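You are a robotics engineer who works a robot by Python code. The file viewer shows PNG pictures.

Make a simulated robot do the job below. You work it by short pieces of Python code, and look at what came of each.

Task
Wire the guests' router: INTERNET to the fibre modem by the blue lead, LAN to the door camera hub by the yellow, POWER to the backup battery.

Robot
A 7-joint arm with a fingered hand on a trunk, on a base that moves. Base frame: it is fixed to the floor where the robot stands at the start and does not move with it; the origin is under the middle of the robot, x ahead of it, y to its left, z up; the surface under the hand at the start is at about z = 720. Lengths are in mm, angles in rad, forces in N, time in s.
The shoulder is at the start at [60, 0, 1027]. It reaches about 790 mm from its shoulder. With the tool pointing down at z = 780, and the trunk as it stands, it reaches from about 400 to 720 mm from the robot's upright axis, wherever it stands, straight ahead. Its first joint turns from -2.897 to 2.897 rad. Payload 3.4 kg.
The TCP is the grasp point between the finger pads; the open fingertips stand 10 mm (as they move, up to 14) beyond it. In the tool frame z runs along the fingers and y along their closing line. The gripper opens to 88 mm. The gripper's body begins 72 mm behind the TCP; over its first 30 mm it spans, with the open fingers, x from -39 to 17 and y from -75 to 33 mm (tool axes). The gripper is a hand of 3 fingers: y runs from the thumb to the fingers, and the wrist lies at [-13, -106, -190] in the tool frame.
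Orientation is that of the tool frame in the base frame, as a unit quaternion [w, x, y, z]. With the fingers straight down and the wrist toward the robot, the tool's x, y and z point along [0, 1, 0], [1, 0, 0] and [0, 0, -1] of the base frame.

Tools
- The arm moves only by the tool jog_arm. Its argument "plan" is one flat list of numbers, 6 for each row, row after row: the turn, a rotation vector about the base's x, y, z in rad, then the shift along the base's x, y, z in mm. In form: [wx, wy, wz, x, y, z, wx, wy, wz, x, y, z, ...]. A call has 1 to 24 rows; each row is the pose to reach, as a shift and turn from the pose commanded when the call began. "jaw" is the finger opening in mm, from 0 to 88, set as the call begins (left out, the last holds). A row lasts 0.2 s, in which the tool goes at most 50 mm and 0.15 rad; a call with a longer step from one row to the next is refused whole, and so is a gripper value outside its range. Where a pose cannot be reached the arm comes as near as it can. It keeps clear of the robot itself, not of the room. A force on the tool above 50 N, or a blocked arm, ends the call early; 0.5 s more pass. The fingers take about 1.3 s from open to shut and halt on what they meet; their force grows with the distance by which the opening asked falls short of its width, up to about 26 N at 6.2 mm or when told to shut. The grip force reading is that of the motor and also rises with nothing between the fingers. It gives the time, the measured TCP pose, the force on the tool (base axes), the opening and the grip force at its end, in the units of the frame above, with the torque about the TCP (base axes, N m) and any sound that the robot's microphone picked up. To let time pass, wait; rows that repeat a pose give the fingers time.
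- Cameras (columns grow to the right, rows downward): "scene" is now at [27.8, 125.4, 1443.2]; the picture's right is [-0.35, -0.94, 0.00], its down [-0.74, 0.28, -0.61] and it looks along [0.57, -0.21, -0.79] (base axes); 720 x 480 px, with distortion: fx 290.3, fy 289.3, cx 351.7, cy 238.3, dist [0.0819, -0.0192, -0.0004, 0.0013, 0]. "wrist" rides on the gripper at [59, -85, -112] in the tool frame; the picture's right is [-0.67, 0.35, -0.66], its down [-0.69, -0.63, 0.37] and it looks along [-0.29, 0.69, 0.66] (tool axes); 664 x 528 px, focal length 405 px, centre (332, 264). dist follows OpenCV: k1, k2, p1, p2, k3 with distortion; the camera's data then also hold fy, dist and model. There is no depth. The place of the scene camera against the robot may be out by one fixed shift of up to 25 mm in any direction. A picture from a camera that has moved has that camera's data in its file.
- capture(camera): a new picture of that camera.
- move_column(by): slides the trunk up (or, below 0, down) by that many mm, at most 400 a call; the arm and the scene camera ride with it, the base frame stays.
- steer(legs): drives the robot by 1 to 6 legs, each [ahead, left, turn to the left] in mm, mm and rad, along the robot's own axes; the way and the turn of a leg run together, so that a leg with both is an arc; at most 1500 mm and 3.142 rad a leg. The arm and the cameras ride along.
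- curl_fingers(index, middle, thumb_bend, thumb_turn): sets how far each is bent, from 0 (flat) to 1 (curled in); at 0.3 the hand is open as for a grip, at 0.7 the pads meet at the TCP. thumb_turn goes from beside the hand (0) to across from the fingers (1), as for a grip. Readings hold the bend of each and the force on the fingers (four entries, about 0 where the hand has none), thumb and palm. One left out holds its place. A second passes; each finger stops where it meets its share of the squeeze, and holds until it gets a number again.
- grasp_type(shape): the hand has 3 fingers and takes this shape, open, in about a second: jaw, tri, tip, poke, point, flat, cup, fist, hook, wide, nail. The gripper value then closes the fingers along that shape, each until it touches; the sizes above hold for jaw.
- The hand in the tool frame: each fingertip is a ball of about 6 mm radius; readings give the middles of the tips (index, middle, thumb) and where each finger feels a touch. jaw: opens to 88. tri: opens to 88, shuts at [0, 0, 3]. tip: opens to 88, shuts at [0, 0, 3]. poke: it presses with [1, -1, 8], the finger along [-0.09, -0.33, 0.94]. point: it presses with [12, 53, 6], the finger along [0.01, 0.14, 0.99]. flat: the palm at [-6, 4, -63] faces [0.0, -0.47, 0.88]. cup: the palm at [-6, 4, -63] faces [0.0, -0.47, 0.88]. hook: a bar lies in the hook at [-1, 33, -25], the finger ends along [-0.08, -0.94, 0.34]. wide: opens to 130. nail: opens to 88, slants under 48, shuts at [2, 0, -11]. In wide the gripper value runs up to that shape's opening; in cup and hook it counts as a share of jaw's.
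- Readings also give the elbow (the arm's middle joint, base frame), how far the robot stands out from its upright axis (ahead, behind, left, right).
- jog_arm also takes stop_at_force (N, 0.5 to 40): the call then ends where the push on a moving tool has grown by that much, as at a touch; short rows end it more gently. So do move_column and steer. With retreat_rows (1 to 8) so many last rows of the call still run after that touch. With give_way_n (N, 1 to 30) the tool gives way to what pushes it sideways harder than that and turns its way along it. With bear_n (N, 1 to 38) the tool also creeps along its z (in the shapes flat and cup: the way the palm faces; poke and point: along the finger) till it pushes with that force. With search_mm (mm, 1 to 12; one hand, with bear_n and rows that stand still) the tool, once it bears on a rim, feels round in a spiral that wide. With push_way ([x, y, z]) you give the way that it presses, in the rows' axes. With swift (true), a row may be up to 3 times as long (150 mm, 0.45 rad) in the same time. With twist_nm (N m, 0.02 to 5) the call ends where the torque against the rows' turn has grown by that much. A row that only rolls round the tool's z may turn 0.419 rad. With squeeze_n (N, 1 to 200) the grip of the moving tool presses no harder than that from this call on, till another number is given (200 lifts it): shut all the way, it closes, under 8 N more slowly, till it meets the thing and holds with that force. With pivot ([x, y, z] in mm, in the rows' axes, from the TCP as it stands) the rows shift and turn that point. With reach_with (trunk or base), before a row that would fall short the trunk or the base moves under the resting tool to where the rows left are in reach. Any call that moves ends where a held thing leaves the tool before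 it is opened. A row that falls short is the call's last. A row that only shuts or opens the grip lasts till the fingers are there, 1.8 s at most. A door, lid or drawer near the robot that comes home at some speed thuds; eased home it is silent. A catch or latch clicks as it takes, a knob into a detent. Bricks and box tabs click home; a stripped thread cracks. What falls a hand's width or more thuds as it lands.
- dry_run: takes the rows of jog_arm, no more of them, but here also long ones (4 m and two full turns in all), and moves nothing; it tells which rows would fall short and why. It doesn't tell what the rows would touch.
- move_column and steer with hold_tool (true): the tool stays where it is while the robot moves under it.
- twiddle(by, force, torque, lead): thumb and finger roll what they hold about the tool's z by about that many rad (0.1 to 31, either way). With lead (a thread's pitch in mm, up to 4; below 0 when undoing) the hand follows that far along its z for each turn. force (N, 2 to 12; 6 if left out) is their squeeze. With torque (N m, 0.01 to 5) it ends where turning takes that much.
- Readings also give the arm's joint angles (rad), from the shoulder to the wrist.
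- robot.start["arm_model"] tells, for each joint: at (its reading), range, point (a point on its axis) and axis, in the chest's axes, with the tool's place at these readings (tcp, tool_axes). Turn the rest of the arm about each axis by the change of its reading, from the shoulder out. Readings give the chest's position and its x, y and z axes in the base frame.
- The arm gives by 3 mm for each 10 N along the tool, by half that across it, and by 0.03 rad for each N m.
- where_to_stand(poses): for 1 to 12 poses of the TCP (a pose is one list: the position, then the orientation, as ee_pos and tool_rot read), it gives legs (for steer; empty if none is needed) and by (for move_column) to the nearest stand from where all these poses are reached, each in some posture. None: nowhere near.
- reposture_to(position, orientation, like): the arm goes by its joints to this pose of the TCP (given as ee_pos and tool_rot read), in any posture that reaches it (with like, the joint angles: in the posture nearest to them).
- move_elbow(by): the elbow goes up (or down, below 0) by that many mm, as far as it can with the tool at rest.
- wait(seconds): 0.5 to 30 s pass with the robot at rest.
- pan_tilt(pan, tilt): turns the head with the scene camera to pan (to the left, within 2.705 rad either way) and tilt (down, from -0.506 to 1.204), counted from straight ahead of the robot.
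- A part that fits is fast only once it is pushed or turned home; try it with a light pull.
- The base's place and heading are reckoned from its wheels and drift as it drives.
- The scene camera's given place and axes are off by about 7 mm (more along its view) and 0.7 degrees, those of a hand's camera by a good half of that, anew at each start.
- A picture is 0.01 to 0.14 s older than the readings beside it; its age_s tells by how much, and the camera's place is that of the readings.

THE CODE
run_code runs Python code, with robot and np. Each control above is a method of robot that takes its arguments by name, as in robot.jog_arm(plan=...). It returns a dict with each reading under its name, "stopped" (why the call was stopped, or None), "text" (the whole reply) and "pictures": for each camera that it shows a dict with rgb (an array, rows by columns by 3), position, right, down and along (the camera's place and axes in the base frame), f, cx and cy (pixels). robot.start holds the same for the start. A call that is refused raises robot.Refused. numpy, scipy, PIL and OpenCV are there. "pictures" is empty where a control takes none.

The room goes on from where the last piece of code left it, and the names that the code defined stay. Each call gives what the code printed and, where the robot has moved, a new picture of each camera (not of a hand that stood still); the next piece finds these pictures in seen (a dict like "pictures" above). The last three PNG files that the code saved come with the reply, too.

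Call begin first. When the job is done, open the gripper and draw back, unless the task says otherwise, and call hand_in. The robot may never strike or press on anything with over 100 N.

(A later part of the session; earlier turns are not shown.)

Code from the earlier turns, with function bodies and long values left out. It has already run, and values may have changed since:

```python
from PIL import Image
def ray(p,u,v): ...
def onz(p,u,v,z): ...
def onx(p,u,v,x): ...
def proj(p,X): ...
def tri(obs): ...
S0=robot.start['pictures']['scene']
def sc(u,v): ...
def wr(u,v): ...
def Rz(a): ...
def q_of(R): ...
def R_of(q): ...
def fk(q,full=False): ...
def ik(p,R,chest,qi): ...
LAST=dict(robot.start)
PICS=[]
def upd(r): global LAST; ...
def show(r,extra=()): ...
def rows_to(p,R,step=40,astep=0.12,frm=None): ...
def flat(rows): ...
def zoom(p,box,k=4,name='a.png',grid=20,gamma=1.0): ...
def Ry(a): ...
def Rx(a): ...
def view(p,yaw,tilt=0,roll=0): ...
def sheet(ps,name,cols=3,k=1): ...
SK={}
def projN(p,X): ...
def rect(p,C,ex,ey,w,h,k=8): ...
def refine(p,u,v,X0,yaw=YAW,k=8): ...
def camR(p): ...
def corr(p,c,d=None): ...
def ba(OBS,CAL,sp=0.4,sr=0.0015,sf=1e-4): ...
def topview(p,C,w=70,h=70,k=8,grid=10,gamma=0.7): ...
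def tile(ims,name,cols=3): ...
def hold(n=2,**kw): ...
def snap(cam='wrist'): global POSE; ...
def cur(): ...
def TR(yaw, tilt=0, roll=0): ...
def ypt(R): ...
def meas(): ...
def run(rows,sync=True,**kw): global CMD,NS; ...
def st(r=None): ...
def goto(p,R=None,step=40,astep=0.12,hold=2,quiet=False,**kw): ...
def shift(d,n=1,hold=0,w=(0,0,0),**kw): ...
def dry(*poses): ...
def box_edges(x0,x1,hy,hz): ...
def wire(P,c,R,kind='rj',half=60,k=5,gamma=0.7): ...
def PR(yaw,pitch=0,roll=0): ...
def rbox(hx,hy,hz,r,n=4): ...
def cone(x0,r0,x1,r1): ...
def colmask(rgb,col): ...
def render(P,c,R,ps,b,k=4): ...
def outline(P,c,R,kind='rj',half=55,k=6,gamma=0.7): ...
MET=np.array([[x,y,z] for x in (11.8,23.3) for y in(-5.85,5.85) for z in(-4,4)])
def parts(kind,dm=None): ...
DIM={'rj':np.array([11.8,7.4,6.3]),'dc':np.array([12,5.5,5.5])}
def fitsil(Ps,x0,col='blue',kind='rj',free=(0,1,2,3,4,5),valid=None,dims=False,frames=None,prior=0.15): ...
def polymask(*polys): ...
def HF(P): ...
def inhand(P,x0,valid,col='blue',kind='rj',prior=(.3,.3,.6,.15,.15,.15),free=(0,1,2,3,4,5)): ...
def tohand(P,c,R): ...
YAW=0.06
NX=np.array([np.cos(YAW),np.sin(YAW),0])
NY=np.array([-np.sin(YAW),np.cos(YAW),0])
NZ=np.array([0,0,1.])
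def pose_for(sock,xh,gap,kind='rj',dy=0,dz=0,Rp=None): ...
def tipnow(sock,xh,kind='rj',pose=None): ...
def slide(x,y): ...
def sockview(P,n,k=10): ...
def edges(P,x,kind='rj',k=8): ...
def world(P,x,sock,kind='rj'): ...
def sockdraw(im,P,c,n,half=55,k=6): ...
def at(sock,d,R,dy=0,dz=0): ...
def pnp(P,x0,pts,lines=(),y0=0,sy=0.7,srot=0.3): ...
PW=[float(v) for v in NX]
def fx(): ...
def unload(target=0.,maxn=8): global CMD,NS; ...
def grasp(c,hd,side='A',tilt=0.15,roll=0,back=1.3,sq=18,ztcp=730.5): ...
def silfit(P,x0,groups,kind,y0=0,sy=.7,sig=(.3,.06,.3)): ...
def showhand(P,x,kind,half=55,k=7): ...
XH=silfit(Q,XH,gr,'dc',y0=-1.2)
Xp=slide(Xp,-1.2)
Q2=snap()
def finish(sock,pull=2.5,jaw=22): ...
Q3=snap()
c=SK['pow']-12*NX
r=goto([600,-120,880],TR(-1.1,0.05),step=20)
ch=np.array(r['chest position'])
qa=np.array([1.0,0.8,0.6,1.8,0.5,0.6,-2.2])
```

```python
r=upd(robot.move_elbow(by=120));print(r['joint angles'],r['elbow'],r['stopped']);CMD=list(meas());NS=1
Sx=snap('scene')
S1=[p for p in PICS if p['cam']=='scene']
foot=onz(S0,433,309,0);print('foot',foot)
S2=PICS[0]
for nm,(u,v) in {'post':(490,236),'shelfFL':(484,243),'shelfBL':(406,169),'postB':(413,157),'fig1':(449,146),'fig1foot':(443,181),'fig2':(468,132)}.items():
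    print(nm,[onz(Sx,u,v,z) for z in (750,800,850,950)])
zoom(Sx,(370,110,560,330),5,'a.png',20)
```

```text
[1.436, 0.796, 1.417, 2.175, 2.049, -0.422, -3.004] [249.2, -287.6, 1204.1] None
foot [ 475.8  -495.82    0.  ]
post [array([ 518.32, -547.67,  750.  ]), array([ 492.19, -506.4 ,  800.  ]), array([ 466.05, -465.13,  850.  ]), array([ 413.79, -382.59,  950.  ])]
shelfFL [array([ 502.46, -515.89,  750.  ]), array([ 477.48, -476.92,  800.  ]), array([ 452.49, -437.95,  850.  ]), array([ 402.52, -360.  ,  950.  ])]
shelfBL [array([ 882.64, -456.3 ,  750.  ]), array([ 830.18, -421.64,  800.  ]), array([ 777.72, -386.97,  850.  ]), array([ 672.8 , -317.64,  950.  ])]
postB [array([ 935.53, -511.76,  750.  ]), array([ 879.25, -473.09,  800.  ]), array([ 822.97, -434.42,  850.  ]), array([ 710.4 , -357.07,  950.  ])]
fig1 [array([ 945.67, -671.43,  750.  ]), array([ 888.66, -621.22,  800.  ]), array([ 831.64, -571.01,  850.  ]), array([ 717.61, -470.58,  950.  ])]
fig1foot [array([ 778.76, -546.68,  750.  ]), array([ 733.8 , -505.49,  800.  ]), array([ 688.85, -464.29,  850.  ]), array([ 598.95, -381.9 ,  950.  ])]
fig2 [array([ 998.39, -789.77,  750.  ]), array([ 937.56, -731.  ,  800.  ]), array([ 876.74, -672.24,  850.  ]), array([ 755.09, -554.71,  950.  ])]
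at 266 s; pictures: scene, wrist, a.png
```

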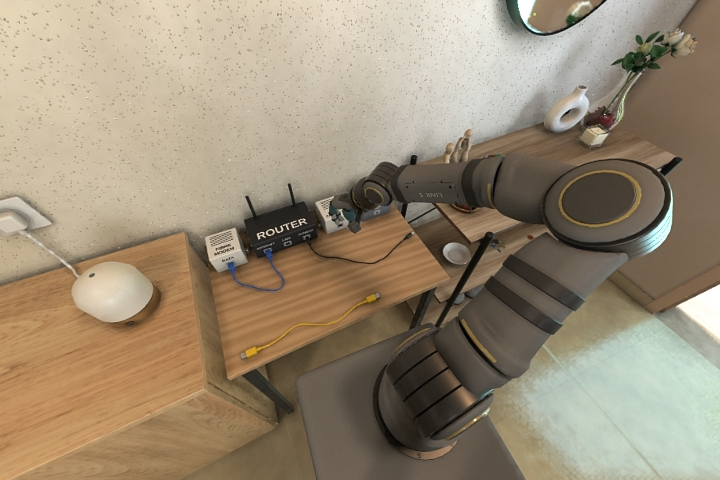

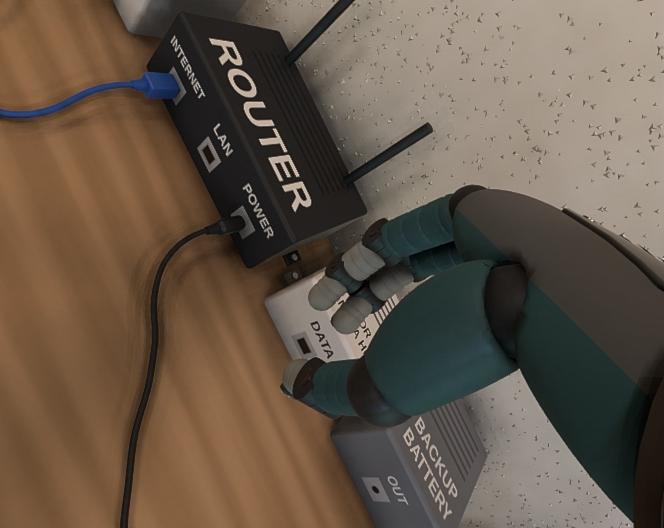

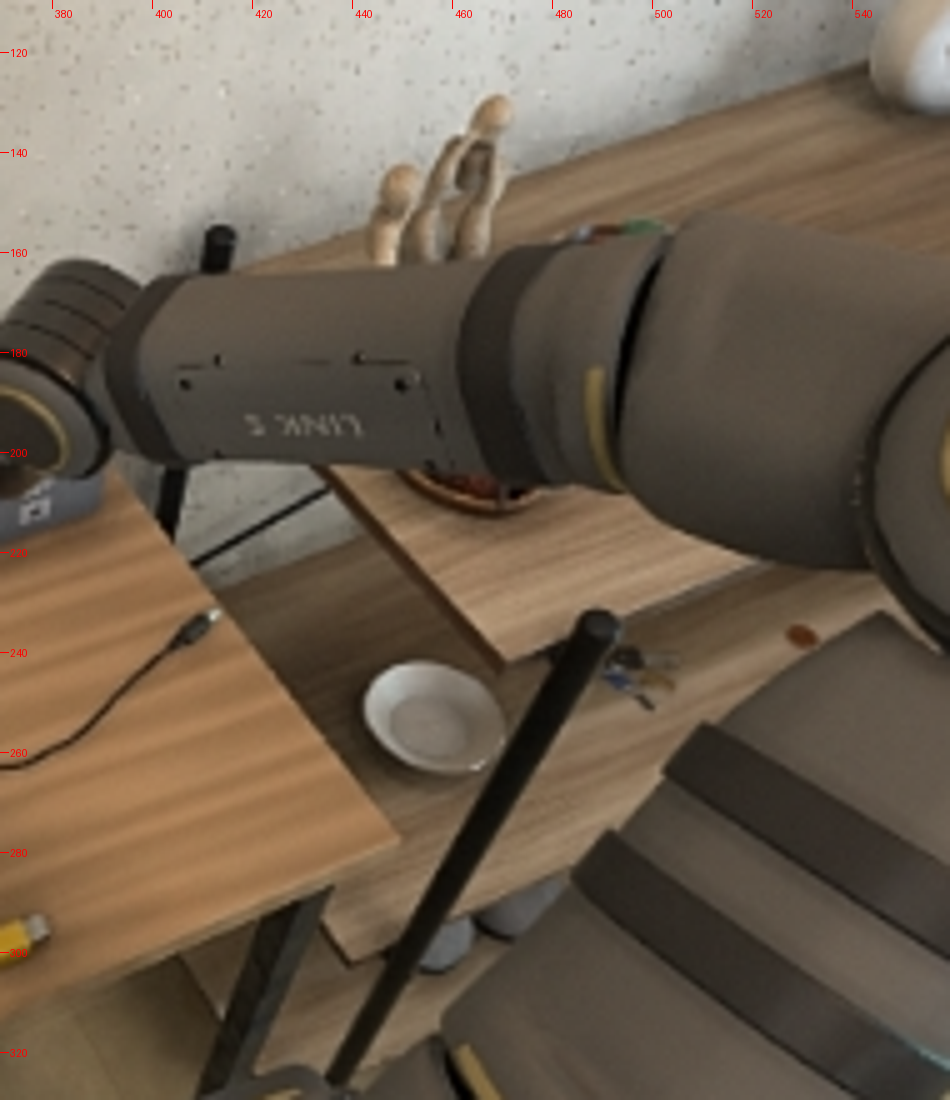

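```python
r=goto([570,-140,930],TR(-1.35,0.0),step=20);qn=np.array(r['joint angles']);print(qn)
def path(qn,qt):
    return np.array([fk(qn+(qt-qn)*a)[0]+np.array(LAST['chest position']) for a in np.linspace(0,1,9)])
qt,e=ik(np.array([570,-140,930]),TR(-1.35,0),np.array(r['chest position']),np.array([.3,.2,0.1,2.18,.8,.4,-1.3]));print(qt,e);pp=path(qn,qt);print(pp)
if pp[:,2].min()>880 and pp[:,0].max()<660:
    r=upd(robot.reposture_to(position=[570,-140,930],orientation=q_of(TR(-1.35,0)),like=[float(v) for v in qt]));CMD=list(meas());NS=1;st();print(r['joint angles'],r['elbow'])
```

```text
t 267.6 tcp [ 568.43 -141.68  930.07] cmd [ 569.21 -140.84  930.04] ypt [-1.353, -0.001, 0.002] F [0.2, -0.2, -0.4] M [-0.02, -0.01, -0.01] w 22.8 gf 0.0
   > mean force: [-0.4, -0.45, 0.17]
[ 1.76  0.76  1.73  2.28  2.06 -0.55 -2.75]
[ 0.33 -0.03  0.08  2.28  0.77  0.41 -1.12] 0.00036720954565610804
[[ 570.47 -143.96  930.94]
 [ 581.83 -140.49  893.83]
 [ 588.89 -139.7   867.91]
 [ 593.34 -140.59  854.25]
 [ 595.73 -141.84  852.63]
 [ 595.64 -142.44  861.79]
 [ 592.04 -142.02  879.65]
 [ 583.77 -140.91  903.48]
 [ 570.   -140.    930.  ]]
at 268 s; pictures: scene, wrist
```

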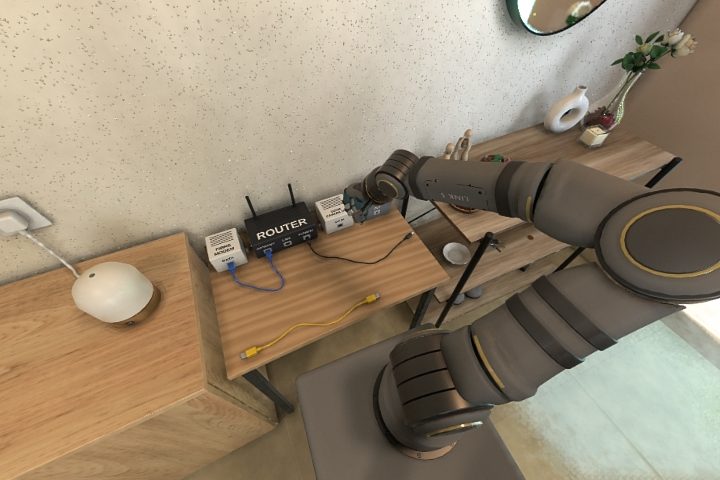

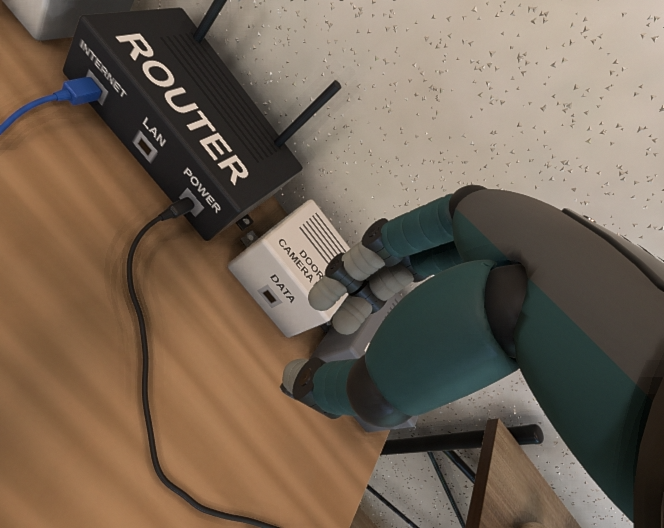

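```python
r=upd(robot.reposture_to(position=[570,-140,930],orientation=q_of(TR(-1.35,0)),like=[float(v) for v in qt]));CMD=list(meas());NS=1;st();print(r['joint angles'],r['elbow'])
r=goto([630,-260,820],TR(-1.0,0.1),step=25);print(r['joint angles'],r['elbow']);B1=snap()
r=goto([635,-315,790],TR(-1.0,0.1),step=25);print(r['joint angles'],r['elbow']);B2=snap()
tile([Image.fromarray(B1['rgb']),Image.fromarray(B2['rgb'])],'a.png')
```

```text
t 270.4 tcp [ 569.68 -140.1   930.86] cmd [ 569.68 -140.1   930.86] ypt [-1.349, -0.004, 0.001] F [0.3, -0.9, 0.3] M [0.01, -0.02, -0.01] w 22.8 gf 0.0
[0.731, -0.037, 0.461, 2.276, 0.799, 0.428, -1.141] [216.7, -102.1, 1285.4]
t 272.5 tcp [ 628.96 -257.95  820.77] cmd [ 629.48 -258.98  820.39] ypt [-1.004, 0.103, -0.0] F [-0.4, 0.4, -0.5] M [-0.01, -0.02, 0.02] w 22.8 gf 0.0
   > mean force: [0.15, -0.51, -0.28]
[0.864, 0.63, 0.384, 1.831, 0.77, 0.469, -1.841] [316.8, -229.6, 1218.4]
t 273.8 tcp [ 634.41 -314.72  790.15] cmd [ 634.8  -314.91  790.05] ypt [-1.002, 0.102, -0.0] F [0.6, 0.0, 0.3] M [0.02, 0.0, -0.01] w 22.8 gf 0.1
   > mean force: [0.18, -0.44, -0.33]
[0.901, 0.808, 0.326, 1.627, 0.71, 0.552, -1.883] [329.1, -259.0, 1183.4]
at 274 s; pictures: scene, wrist, a.png
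```

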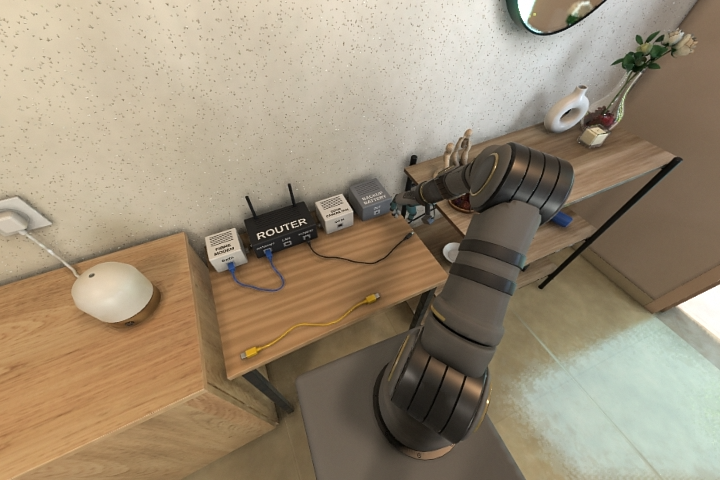

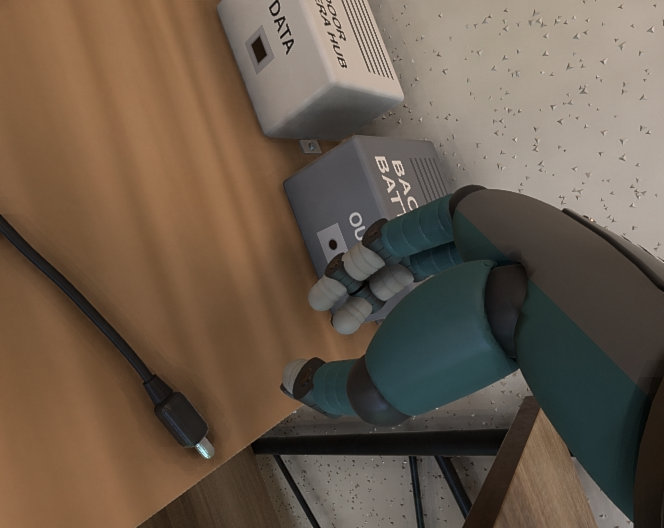

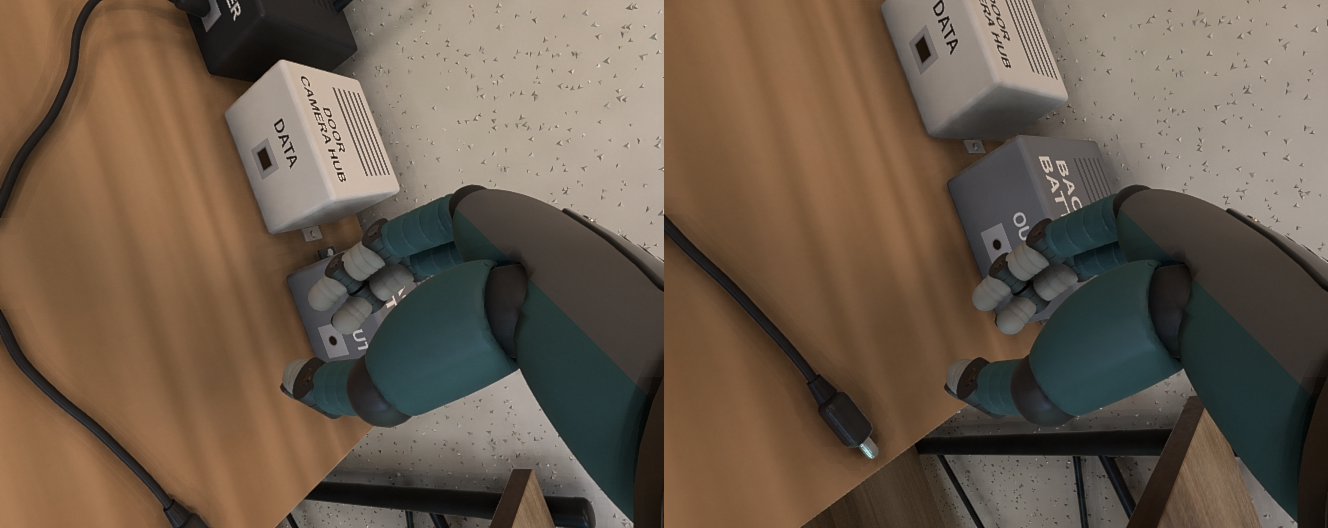

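```python
r=goto([635,-300,775],TR(-0.6,0.15),step=25,quiet=True);B3=snap()
r=goto([625,-325,768],TR(-1.2,0.15),step=25,quiet=True);B4=snap()
def onface(P,u,v):
    o,d=ray(P,u,v);X0=SK['hub'];return o+d*((X0-o)@NX)/(d@NX)
est=[]
for P,uv in ((B1,(333,341)),(B2,(332,244))):
    u,v,a=refine(P,*uv,SK['hub'],YAW);est.append(onface(P,u,v));print(est[-1],a)
SK['bat']=np.mean(est,0)
for P in (B3,B4):
    u,v,a=refine(P,*proj(P,SK['bat']),SK['hub'],YAW);print(onface(P,u,v),a)
for P in (B1,B2,B3):
    try:
        u,v,a=refine(P,*proj(P,SK['hub']),SK['hub'],YAW);print('hub',onface(P,u,v)-SK['hub'],a)
    except Exception as e: print(e)
g=onz(B2,182,418,725.5);print(g)
tile([topview(P,g,70,70,8) for P in (B2,B3,B4)]+[sockview(P,'bat') for P in (B2,B3,B4)],'a.png')
```

```text
[ 717.6  -272.43  745.56] 30.96875
[ 717.46 -270.18  744.85] 31.53125
[ 717.18 -265.57  745.79] 120.765625
[ 717.46 -270.22  744.8 ] 31.453125
hub [ 0.11 -1.87  1.19] 115.1875
hub [-0.07  1.24  0.35] 116.265625
hub [ 0.03 -0.42  0.87] 114.078125
[ 606.02 -328.72  725.5 ]
at 277 s; pictures: scene, wrist, a.png
```

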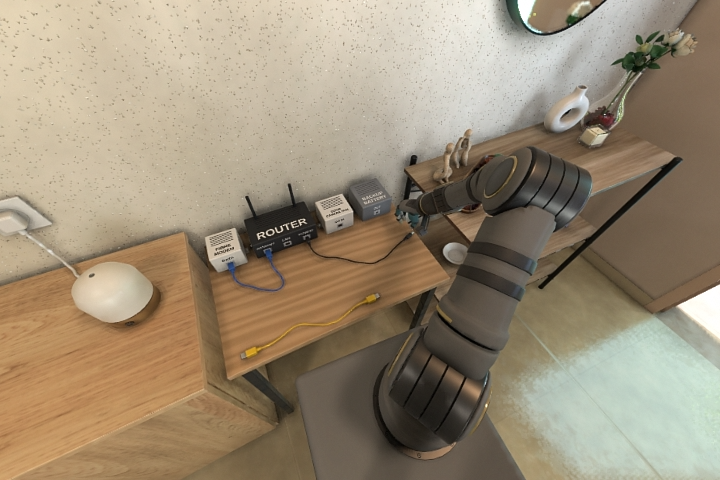

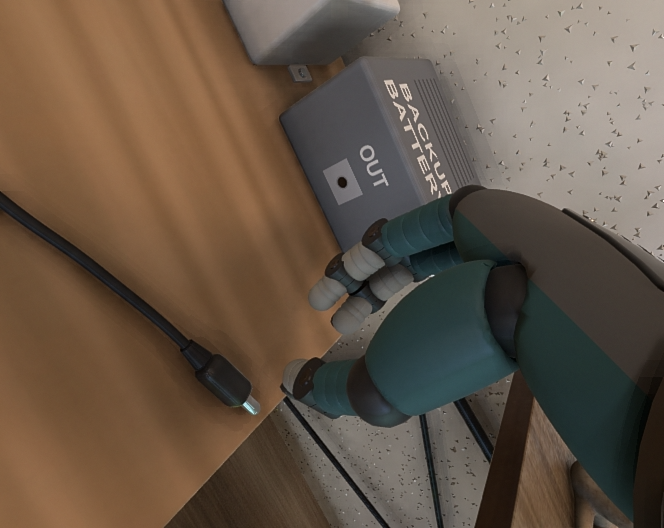

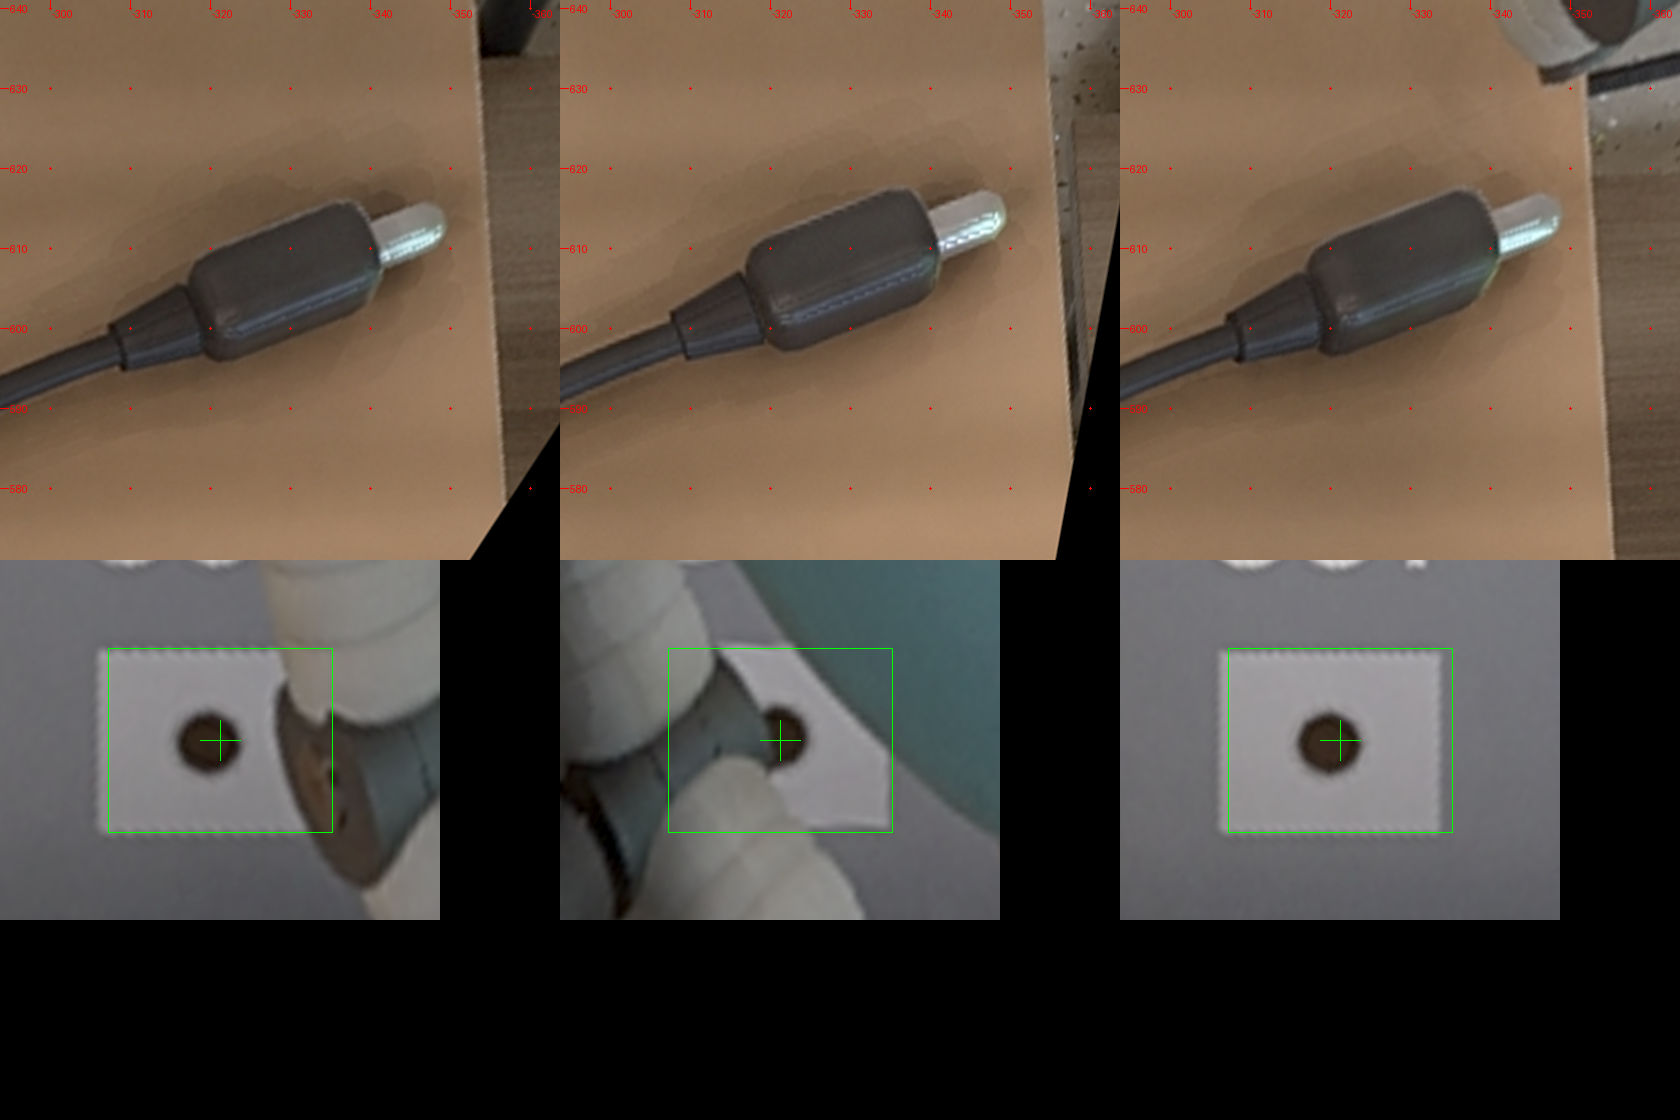

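```python
SK['bat']=np.array([717.5,-270.9,744.6])
r=goto([610,-325,800],TR(-1.2,0.18),step=25,quiet=True)
r=upd(robot.move_column(by=-60,hold_tool=True));CMD=list(meas());NS=1;st();print(r['joint angles'],r['chest position'],r['elbow'])
r=hold(2,jaw=20)
r=goto([625,-322,770],TR(-1.2,0.18),step=25);B5=snap()
u,v,a=refine(B5,*proj(B5,SK['bat']),SK['hub'],YAW);print(onface(B5,u,v),a)
Pg=grasp([606.8,-329.2,725.5],-1.21,'A',0.18,back=3.5,ztcp=731)
P2=snap()
r=shift([0,0,18],n=4,hold=2);print(r['fingertips'],r['finger forces'])
P3=snap()
tile([zoom(P,(260,285,380,405),5,None,10,.6) for P in (Pg,P2,P3)],'a.png')
```

```text
t 279.3 tcp [ 610.57 -326.15  800.42] cmd [ 610.57 -326.15  800.42] ypt [-1.203, 0.18, -0.006] F [0.6, -0.5, -0.5] M [0.0, -0.01, -0.05] w 22.8 gf 0.0
[0.955, 0.515, 0.347, 1.855, 0.764, 0.435, -1.758] [127.8, -101.9, 967.4] [290.9, -222.0, 1179.1]
t 281.1 tcp [ 624.89 -321.46  768.25] cmd [ 624.94 -321.73  769.13] ypt [-1.193, 0.177, 0.002] F [-0.2, 0.1, 0.1] M [-0.02, -0.03, 0.01] w 21.4 gf 0.1
   > mean force: [0.7, 0.16, -0.43]
[ 717.48 -270.57  744.58] 31.71875
t 285.2 tcp [ 607.38 -324.71  733.18] cmd [ 607.38 -324.71  733.18] ypt [-1.21, 0.183, 0.004] F [0.0, 0.4, 2.7] M [0.05, -0.04, -0.03] w 19.6 gf 0.0
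   > mean force: [0.63, -0.29, 2.74]
   > touch: [[10.3, 16.3, 10.3], -, -]
   > stopped in row 12: the force on the tool changed by as much as was asked; the commanded pose now lies on the row's line, as far along as the tool got
t 285.8 tcp [ 608.56 -325.61  732.02] cmd [ 607.97 -325.16  732.8 ] ypt [-1.209, 0.184, 0.002] F [-0.9, 0.3, 1.1] M [0.01, -0.04, 0.02] w 19.8 gf 0.1
   > touch: [[10.6, 16.0, 10.3], -, -]
t 287.4 tcp [ 608.54 -325.63  731.95] cmd [ 607.97 -325.16  732.8 ] ypt [-1.209, 0.184, 0.002] F [-0.3, -0.2, 0.8] M [0.02, 0.01, 0.01] w 5.6 gf 17.7
   > mean force: [0.21, 0.31, 1.0]
   > touch: [[8.3, 5.9, 4.1], [-7.9, 5.3, 2.9], [0.1, -6.7, 2.1]]
[[7.3, 8.4, 2.7], [-8.9, 7.4, 3.2], [-0.2, -10.7, 2.3]] [9.6, 8.5, 0.1, 0.0, 17.5, 0.1]
t 288.7 tcp [ 607.8  -324.34  749.67] cmd [ 607.91 -324.88  750.42] ypt [-1.21, 0.184, 0.002] F [0.0, 1.2, -0.2] M [0.01, -0.03, 0.01] w 5.3 gf 17.9
   > mean force: [-0.37, 0.38, -0.23]
   > touch: [[7.4, 5.4, 3.3], [-6.9, 5.8, 2.4], [0.0, -6.8, 2.3]]
[[7.3, 8.4, 2.7], [-6.8, 8.2, 3.1], [0.3, -11.3, 1.8]] [8.7, 9.1, 0.0, 0.1, 17.7, 0.0]
at 289 s; pictures: scene, wrist, a.png
```

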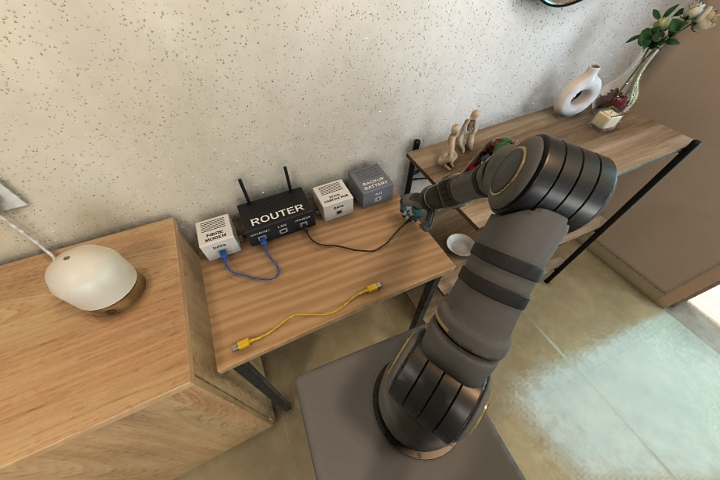

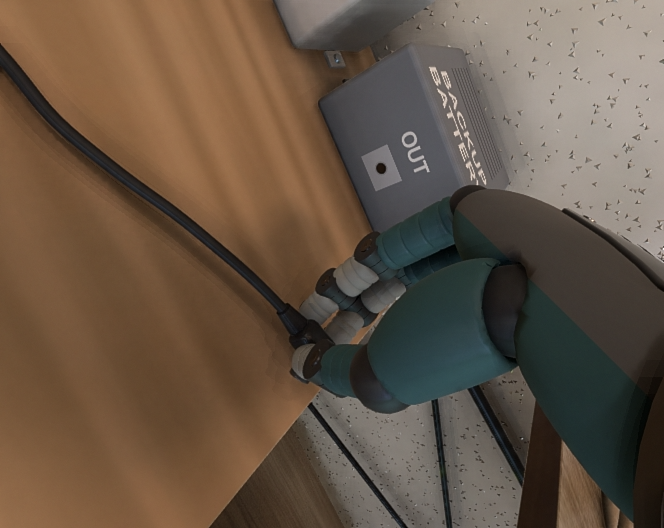

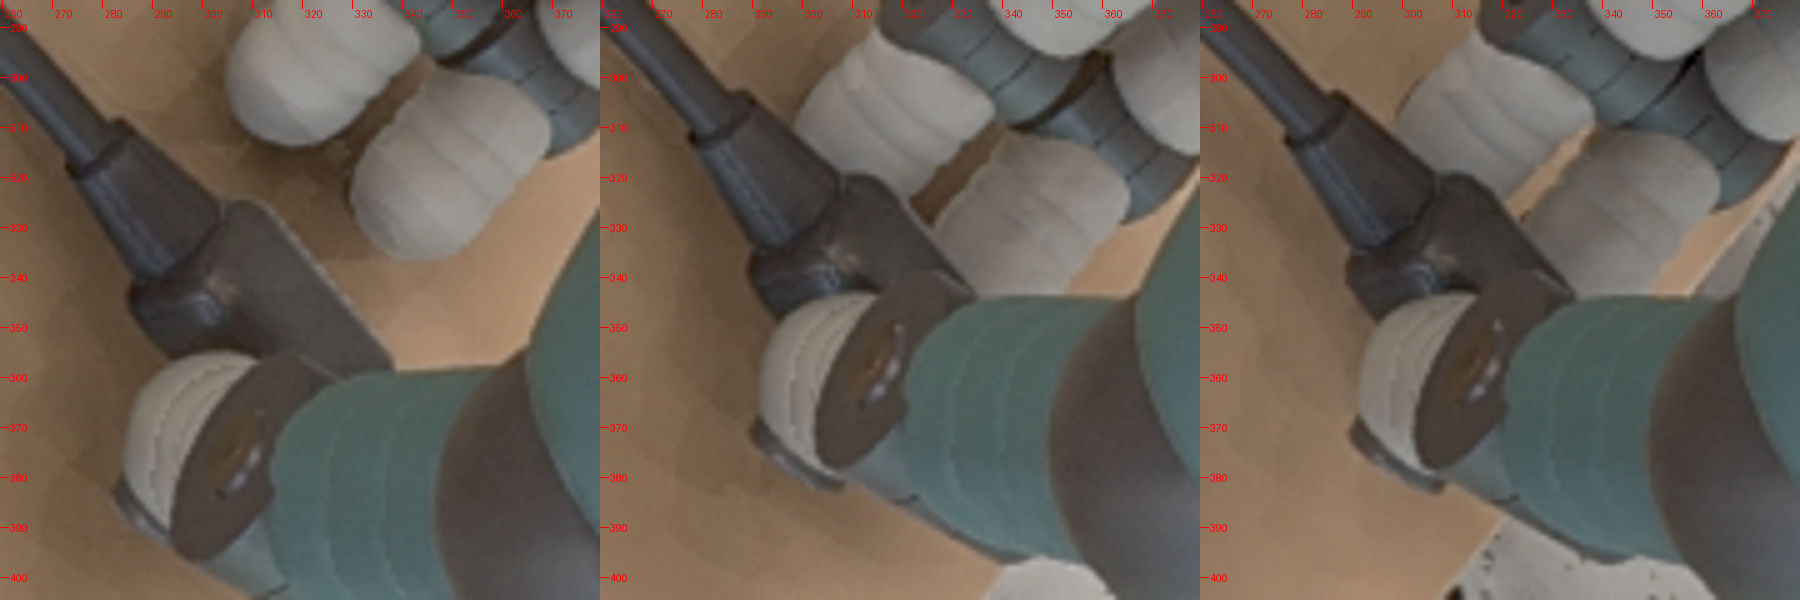

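```python
XH=np.array([3,-1.3,-6,0,-0.18,0])
p,R=pose_for('bat',XH,25,'dc');print(p,ypt(R))
r=goto([630,-295,752],TR(-0.6,0.18),step=8,astep=.07)
r=goto(p,R,step=8,astep=.07);r=upd(robot.wait(seconds=1));print(r['fingertips'],r['finger forces'],r['joint angles'])
Q=snap();zoom(Q,(270,295,370,405),10,'a.png',10,.55)
```

```text
[ 666.99 -272.63  749.97] [0.06, 0.18, -0.0]
t 291.4 tcp [ 630.   -297.    751.26] cmd [ 630.   -295.5   751.82] ypt [-0.607, 0.182, -0.002] F [-0.1, 0.8, 0.1] M [0.01, 0.0, -0.02] w 5.3 gf 17.7
   > mean force: [0.0, 0.28, -0.2]
   > touch: [[7.0, 5.2, 2.4], [-6.7, 5.4, 2.5], [0.1, -7.0, 1.9]]
t 293.9 tcp [ 668.02 -271.66  748.04] cmd [ 667.19 -272.44  749.58] ypt [0.061, 0.178, -0.003] F [0.0, 0.4, 0.0] M [-0.01, 0.0, 0.0] w 5.3 gf 17.8
   > mean force: [-0.1, -0.32, 0.54]
   > touch: [[6.8, 4.7, 2.7], [-7.4, 5.3, 2.8], [0.3, -6.7, 3.1]]
[[7.5, 8.1, 4.3], [-6.8, 8.2, 3.1], [0.3, -11.3, 1.8]] [9.1, 8.3, 0.1, 0.0, 17.2, 0.0] [0.735, 1.147, 0.401, 0.937, 0.265, 1.34, -2.297]
at 295 s; pictures: scene, wrist, a.png
```

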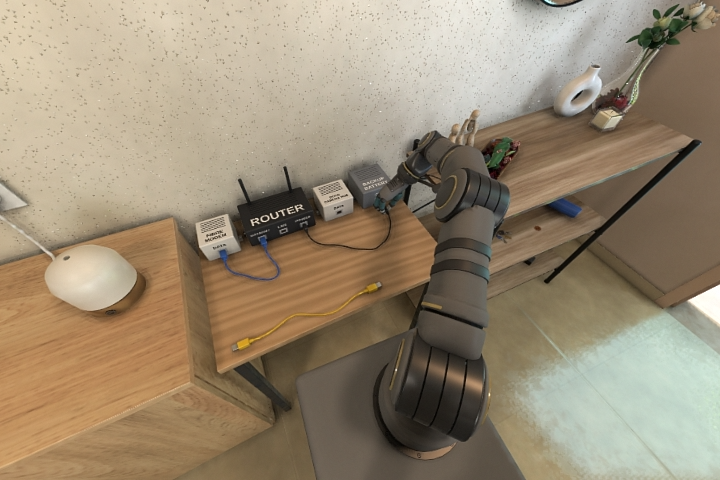

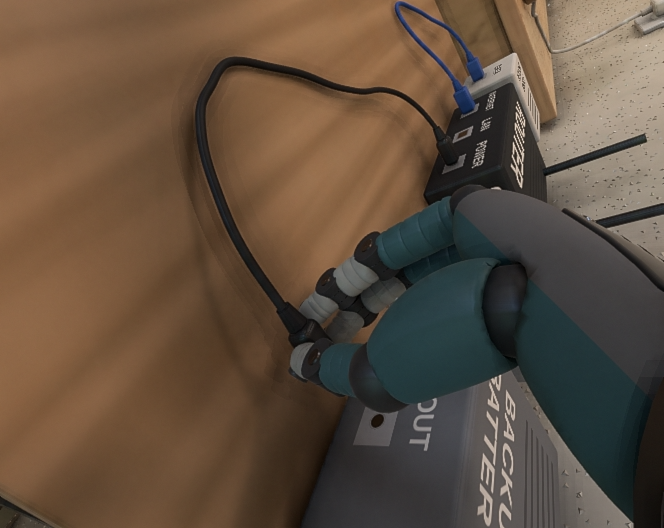

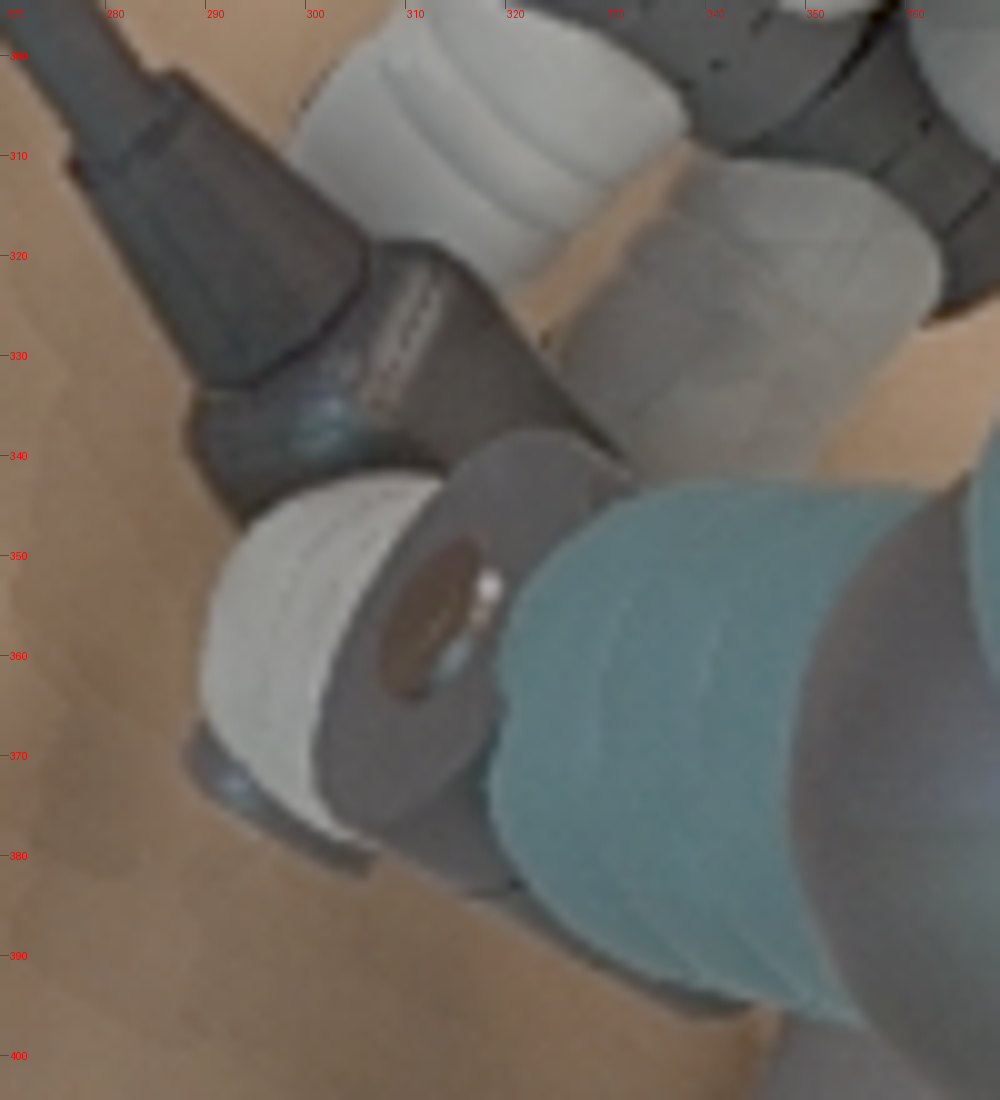

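```python
def parts(kind,dm=None):
    dm=DIM[kind] if dm is None else dm
    if kind=='rj': return [rbox(dm[0],dm[1],dm[2],1.3),cone(-dm[0],4.2,-dm[0]-9.5,3.0)],MET
    return [rbox(dm[0],dm[1],dm[2],2.8),cone(-dm[0],4.2,-dm[0]-9.7,2.8)],np.vstack([cone(12,2.8,19.5,2.8),cone(19.5,2.8,21.5,1.3)])
DIM['dc']=np.array([11.8,5.35,5.35])
gr={'cone':[(276,310.5),(282,321),(288.5,332),(287,301.5),(297,309.5),(305.5,317.5)],'body':[(288,338),(289.5,342),(293.5,347),(311,318.5),(315.5,320.5),(320,326),(326,333.5),(331.5,340.5)]}
XH=silfit(Q,XH,gr,'dc',y0=-1.3,sy=.3,sig=(.2,.04,.15))
u,v,a=refine(Q,*proj(Q,SK['bat']),SK['hub'],YAW);print('sock in this view',onface(Q,u,v),a, 'cam tcp-cmd',Q['tcp']-CMD[0])
i1=showhand(Q,XH,'dc')
Xp=XH.copy();Xp[5]=0
p,R=pose_for('bat',Xp,5,'dc');print(p,ypt(R))
r=goto(p,R,step=5,astep=.05);print(tipnow('bat',Xp,'dc'),r['joint angles'])
Q2=snap();tile([i1,showhand(Q2,XH,'dc',70,6),sockview(Q2,'bat',7)],'a.png',2)
```

```text
sil [ 1.36 -1.32 -4.94] [-0.045, -0.145, -0.02] res [ 0.9  0.1  0.3  0.5  0.4 -0.1 -0.9 -0.4 -0.  -1.4 -0.1  0.   0.1 -0.1 -0.1 -0.2  0.9 -0.1]
sock in this view [ 717.56 -271.83  744.63] 30.765625 cam tcp-cmd [ 1.75  0.51 -1.61]
[ 688.86 -271.36  749.28] [0.105, 0.145, -0.007]
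t 296.8 tcp [ 689.24 -269.89  748.99] cmd [ 688.92 -271.11  749.23] ypt [0.104, 0.147, -0.009] F [-0.8, 0.5, 0.4] M [0.02, 0.02, -0.02] w 5.0 gf 17.7
   > mean force: [-0.1, 0.04, 0.07]
   > touch: [[9.2, 4.0, 2.7], [-6.9, 4.2, 3.3], [1.5, -7.1, 3.5]]
[-4.52  1.41 -0.23] [0.628, 1.314, 0.382, 0.597, 0.23, 1.515, -2.241]
at 297 s; pictures: scene, wrist, a.png
```

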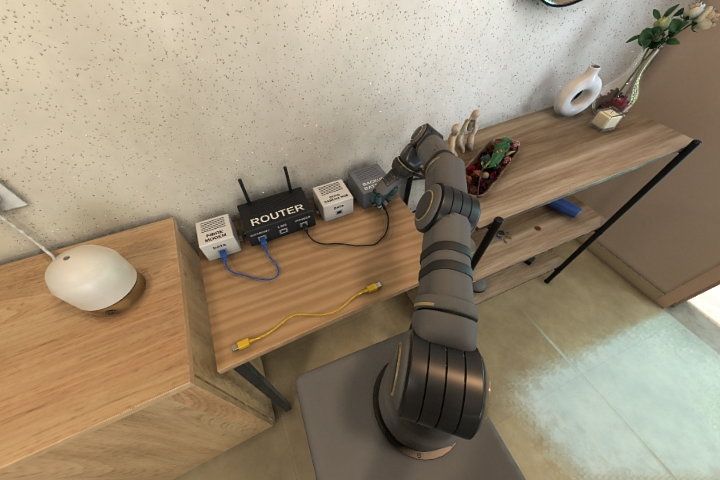

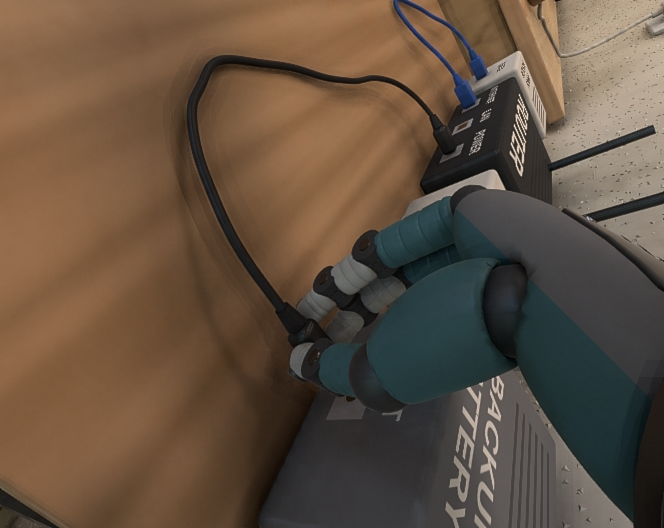

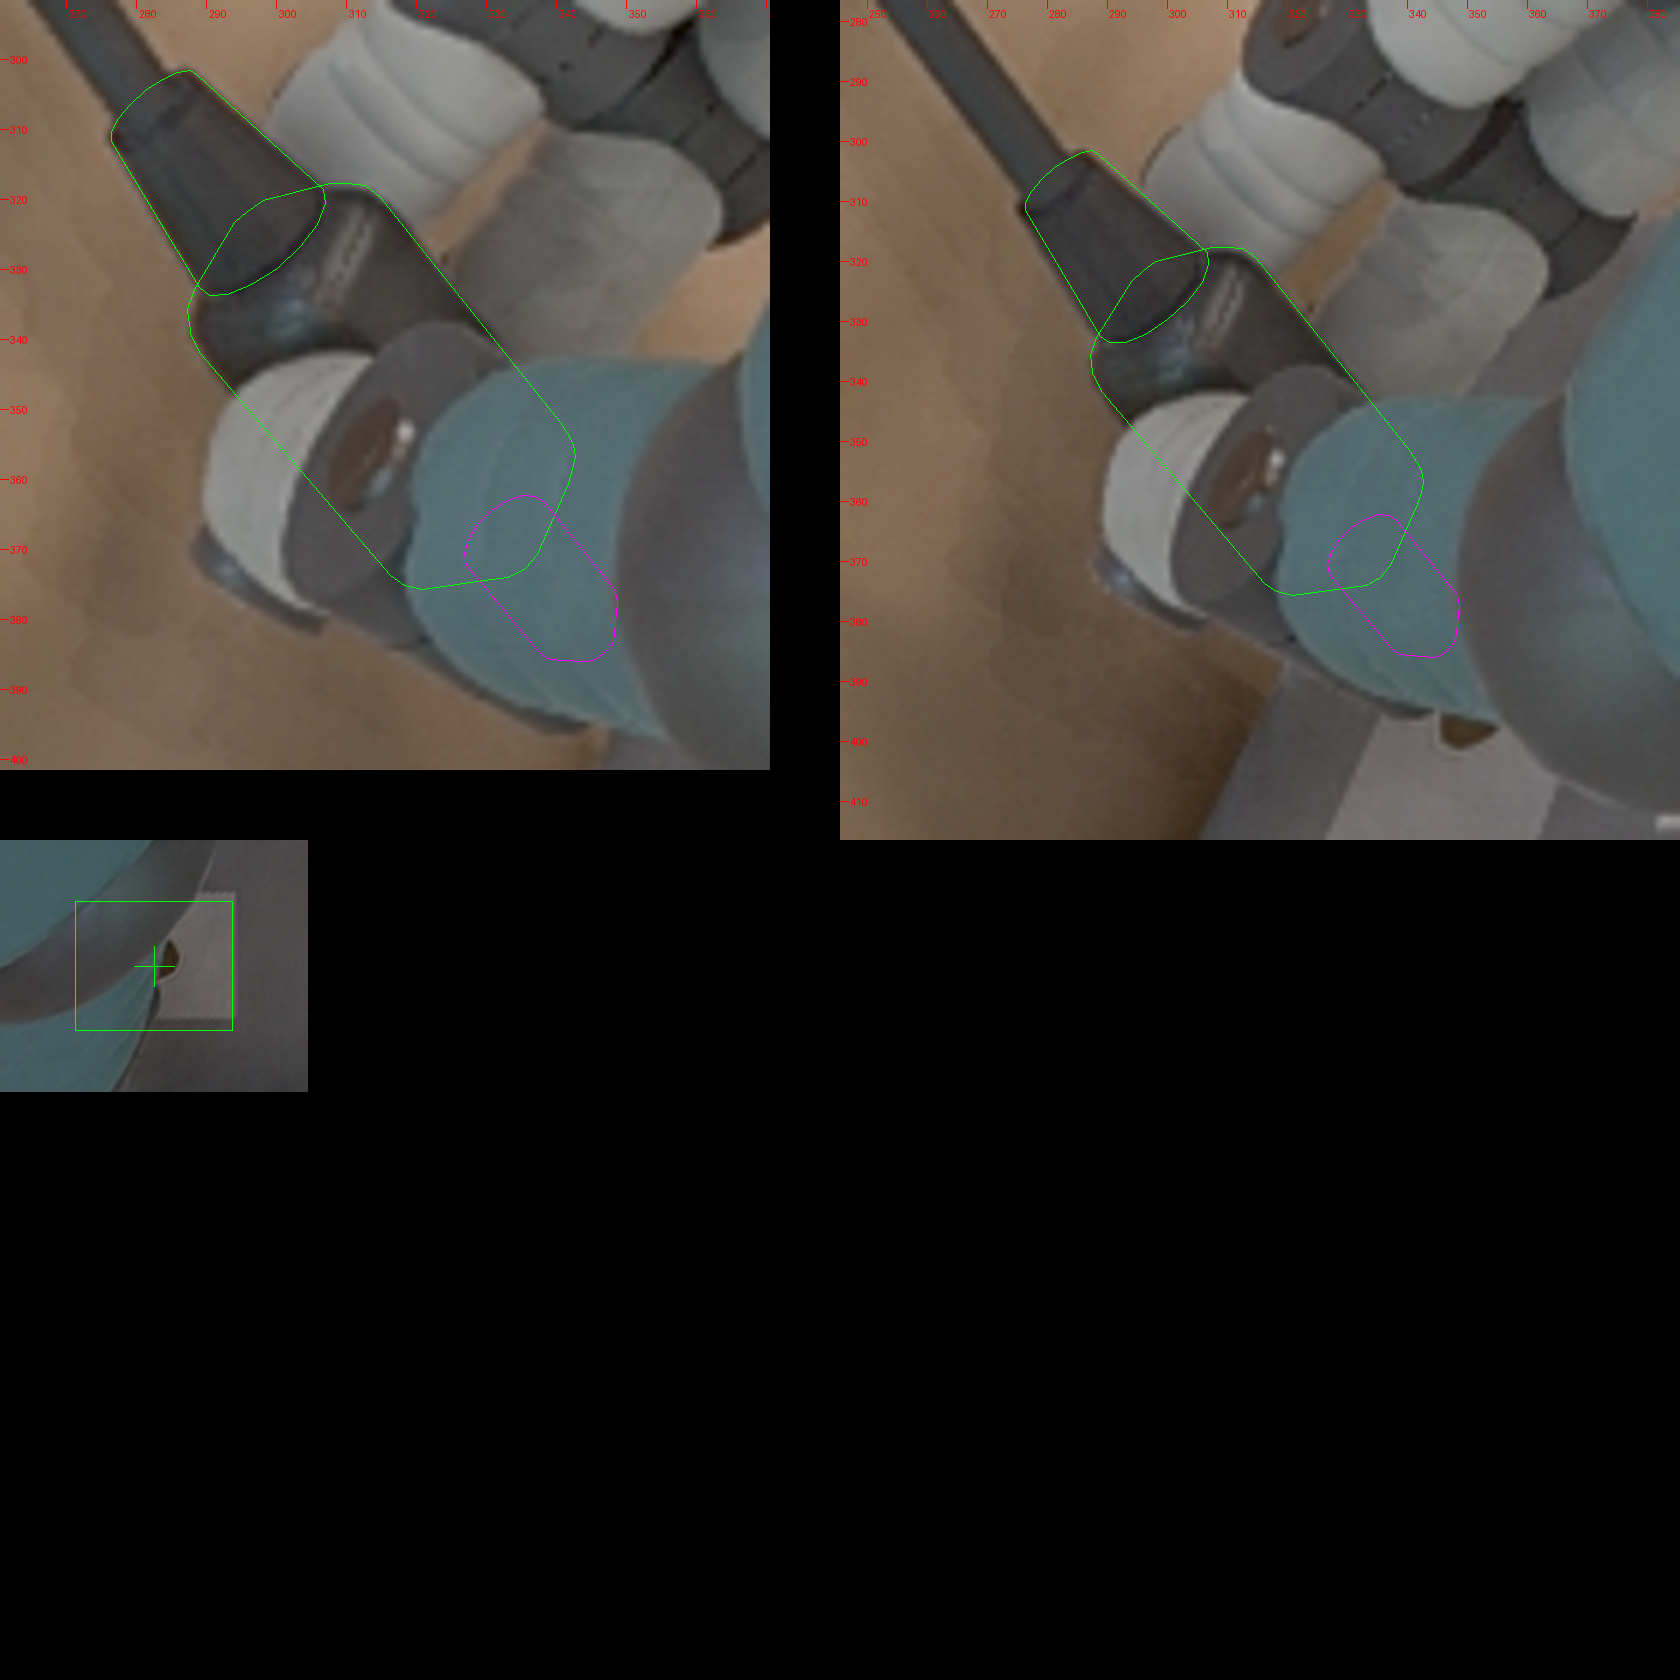

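```python
t=tipnow('bat',Xp,'dc',(Q2['tcp'],Q2['Rt']));print(t)
d=np.array([0,-0.4,1.5])-t;print(d)
r=shift(0.7*(NY*d[1]+NZ*d[2]),hold=1)
r=shift(NX*12,n=16,stop_at_force=4)
r=upd(robot.wait(seconds=0.5));st();print(r['fingertips'],tipnow('bat',Xp,'dc'))
Q2=snap();tile([showhand(Q2,XH,'dc',70,6)],'a.png')
```

```text
[-4.35  1.81 -0.04]
[ 4.35 -2.21  1.54]
t 297.5 tcp [ 689.82 -272.71  749.98] cmd [ 689.15 -272.67  750.26] ypt [0.104, 0.148, -0.01] F [1.0, 0.4, -0.9] M [-0.01, -0.01, 0.0] w 5.0 gf 18.1
   > touch: [[9.2, 4.6, 3.0], [-7.9, 4.8, 3.0], [1.5, -6.5, 3.4]]
t 301.8 tcp [ 698.64 -270.45  750.3 ] cmd [ 698.64 -270.45  750.3 ] ypt [0.103, 0.145, -0.009] F [-2.2, -0.3, 0.3] M [0.03, 0.0, 0.01] w 5.1 gf 17.9
   > touch: [[8.5, 5.9, 3.9], [-6.2, 4.2, 2.7], [1.9, -7.7, 3.1]]
   > stopped in row 16: the force on the tool changed by as much as was asked; the commanded pose now lies on the row's line, as far along as the tool got
t 302.3 tcp [ 698.32 -270.56  750.53] cmd [ 698.64 -270.45  750.3 ] ypt [0.103, 0.145, -0.009] F [-3.5, 0.0, 0.0] M [0.03, 0.02, -0.02] w 5.3 gf 18.4
   > mean force: [-3.06, -0.72, -0.51]
   > touch: [[9.5, 5.9, 4.0], [-8.9, 3.6, 3.2], [2.4, -7.0, 3.0]]
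[[8.9, 9.5, 3.5], [-8.5, 8.0, 2.4], [2.6, -9.9, 2.4]] [4.49 0.15 1.25]
at 302 s; pictures: scene, wrist, a.png
```

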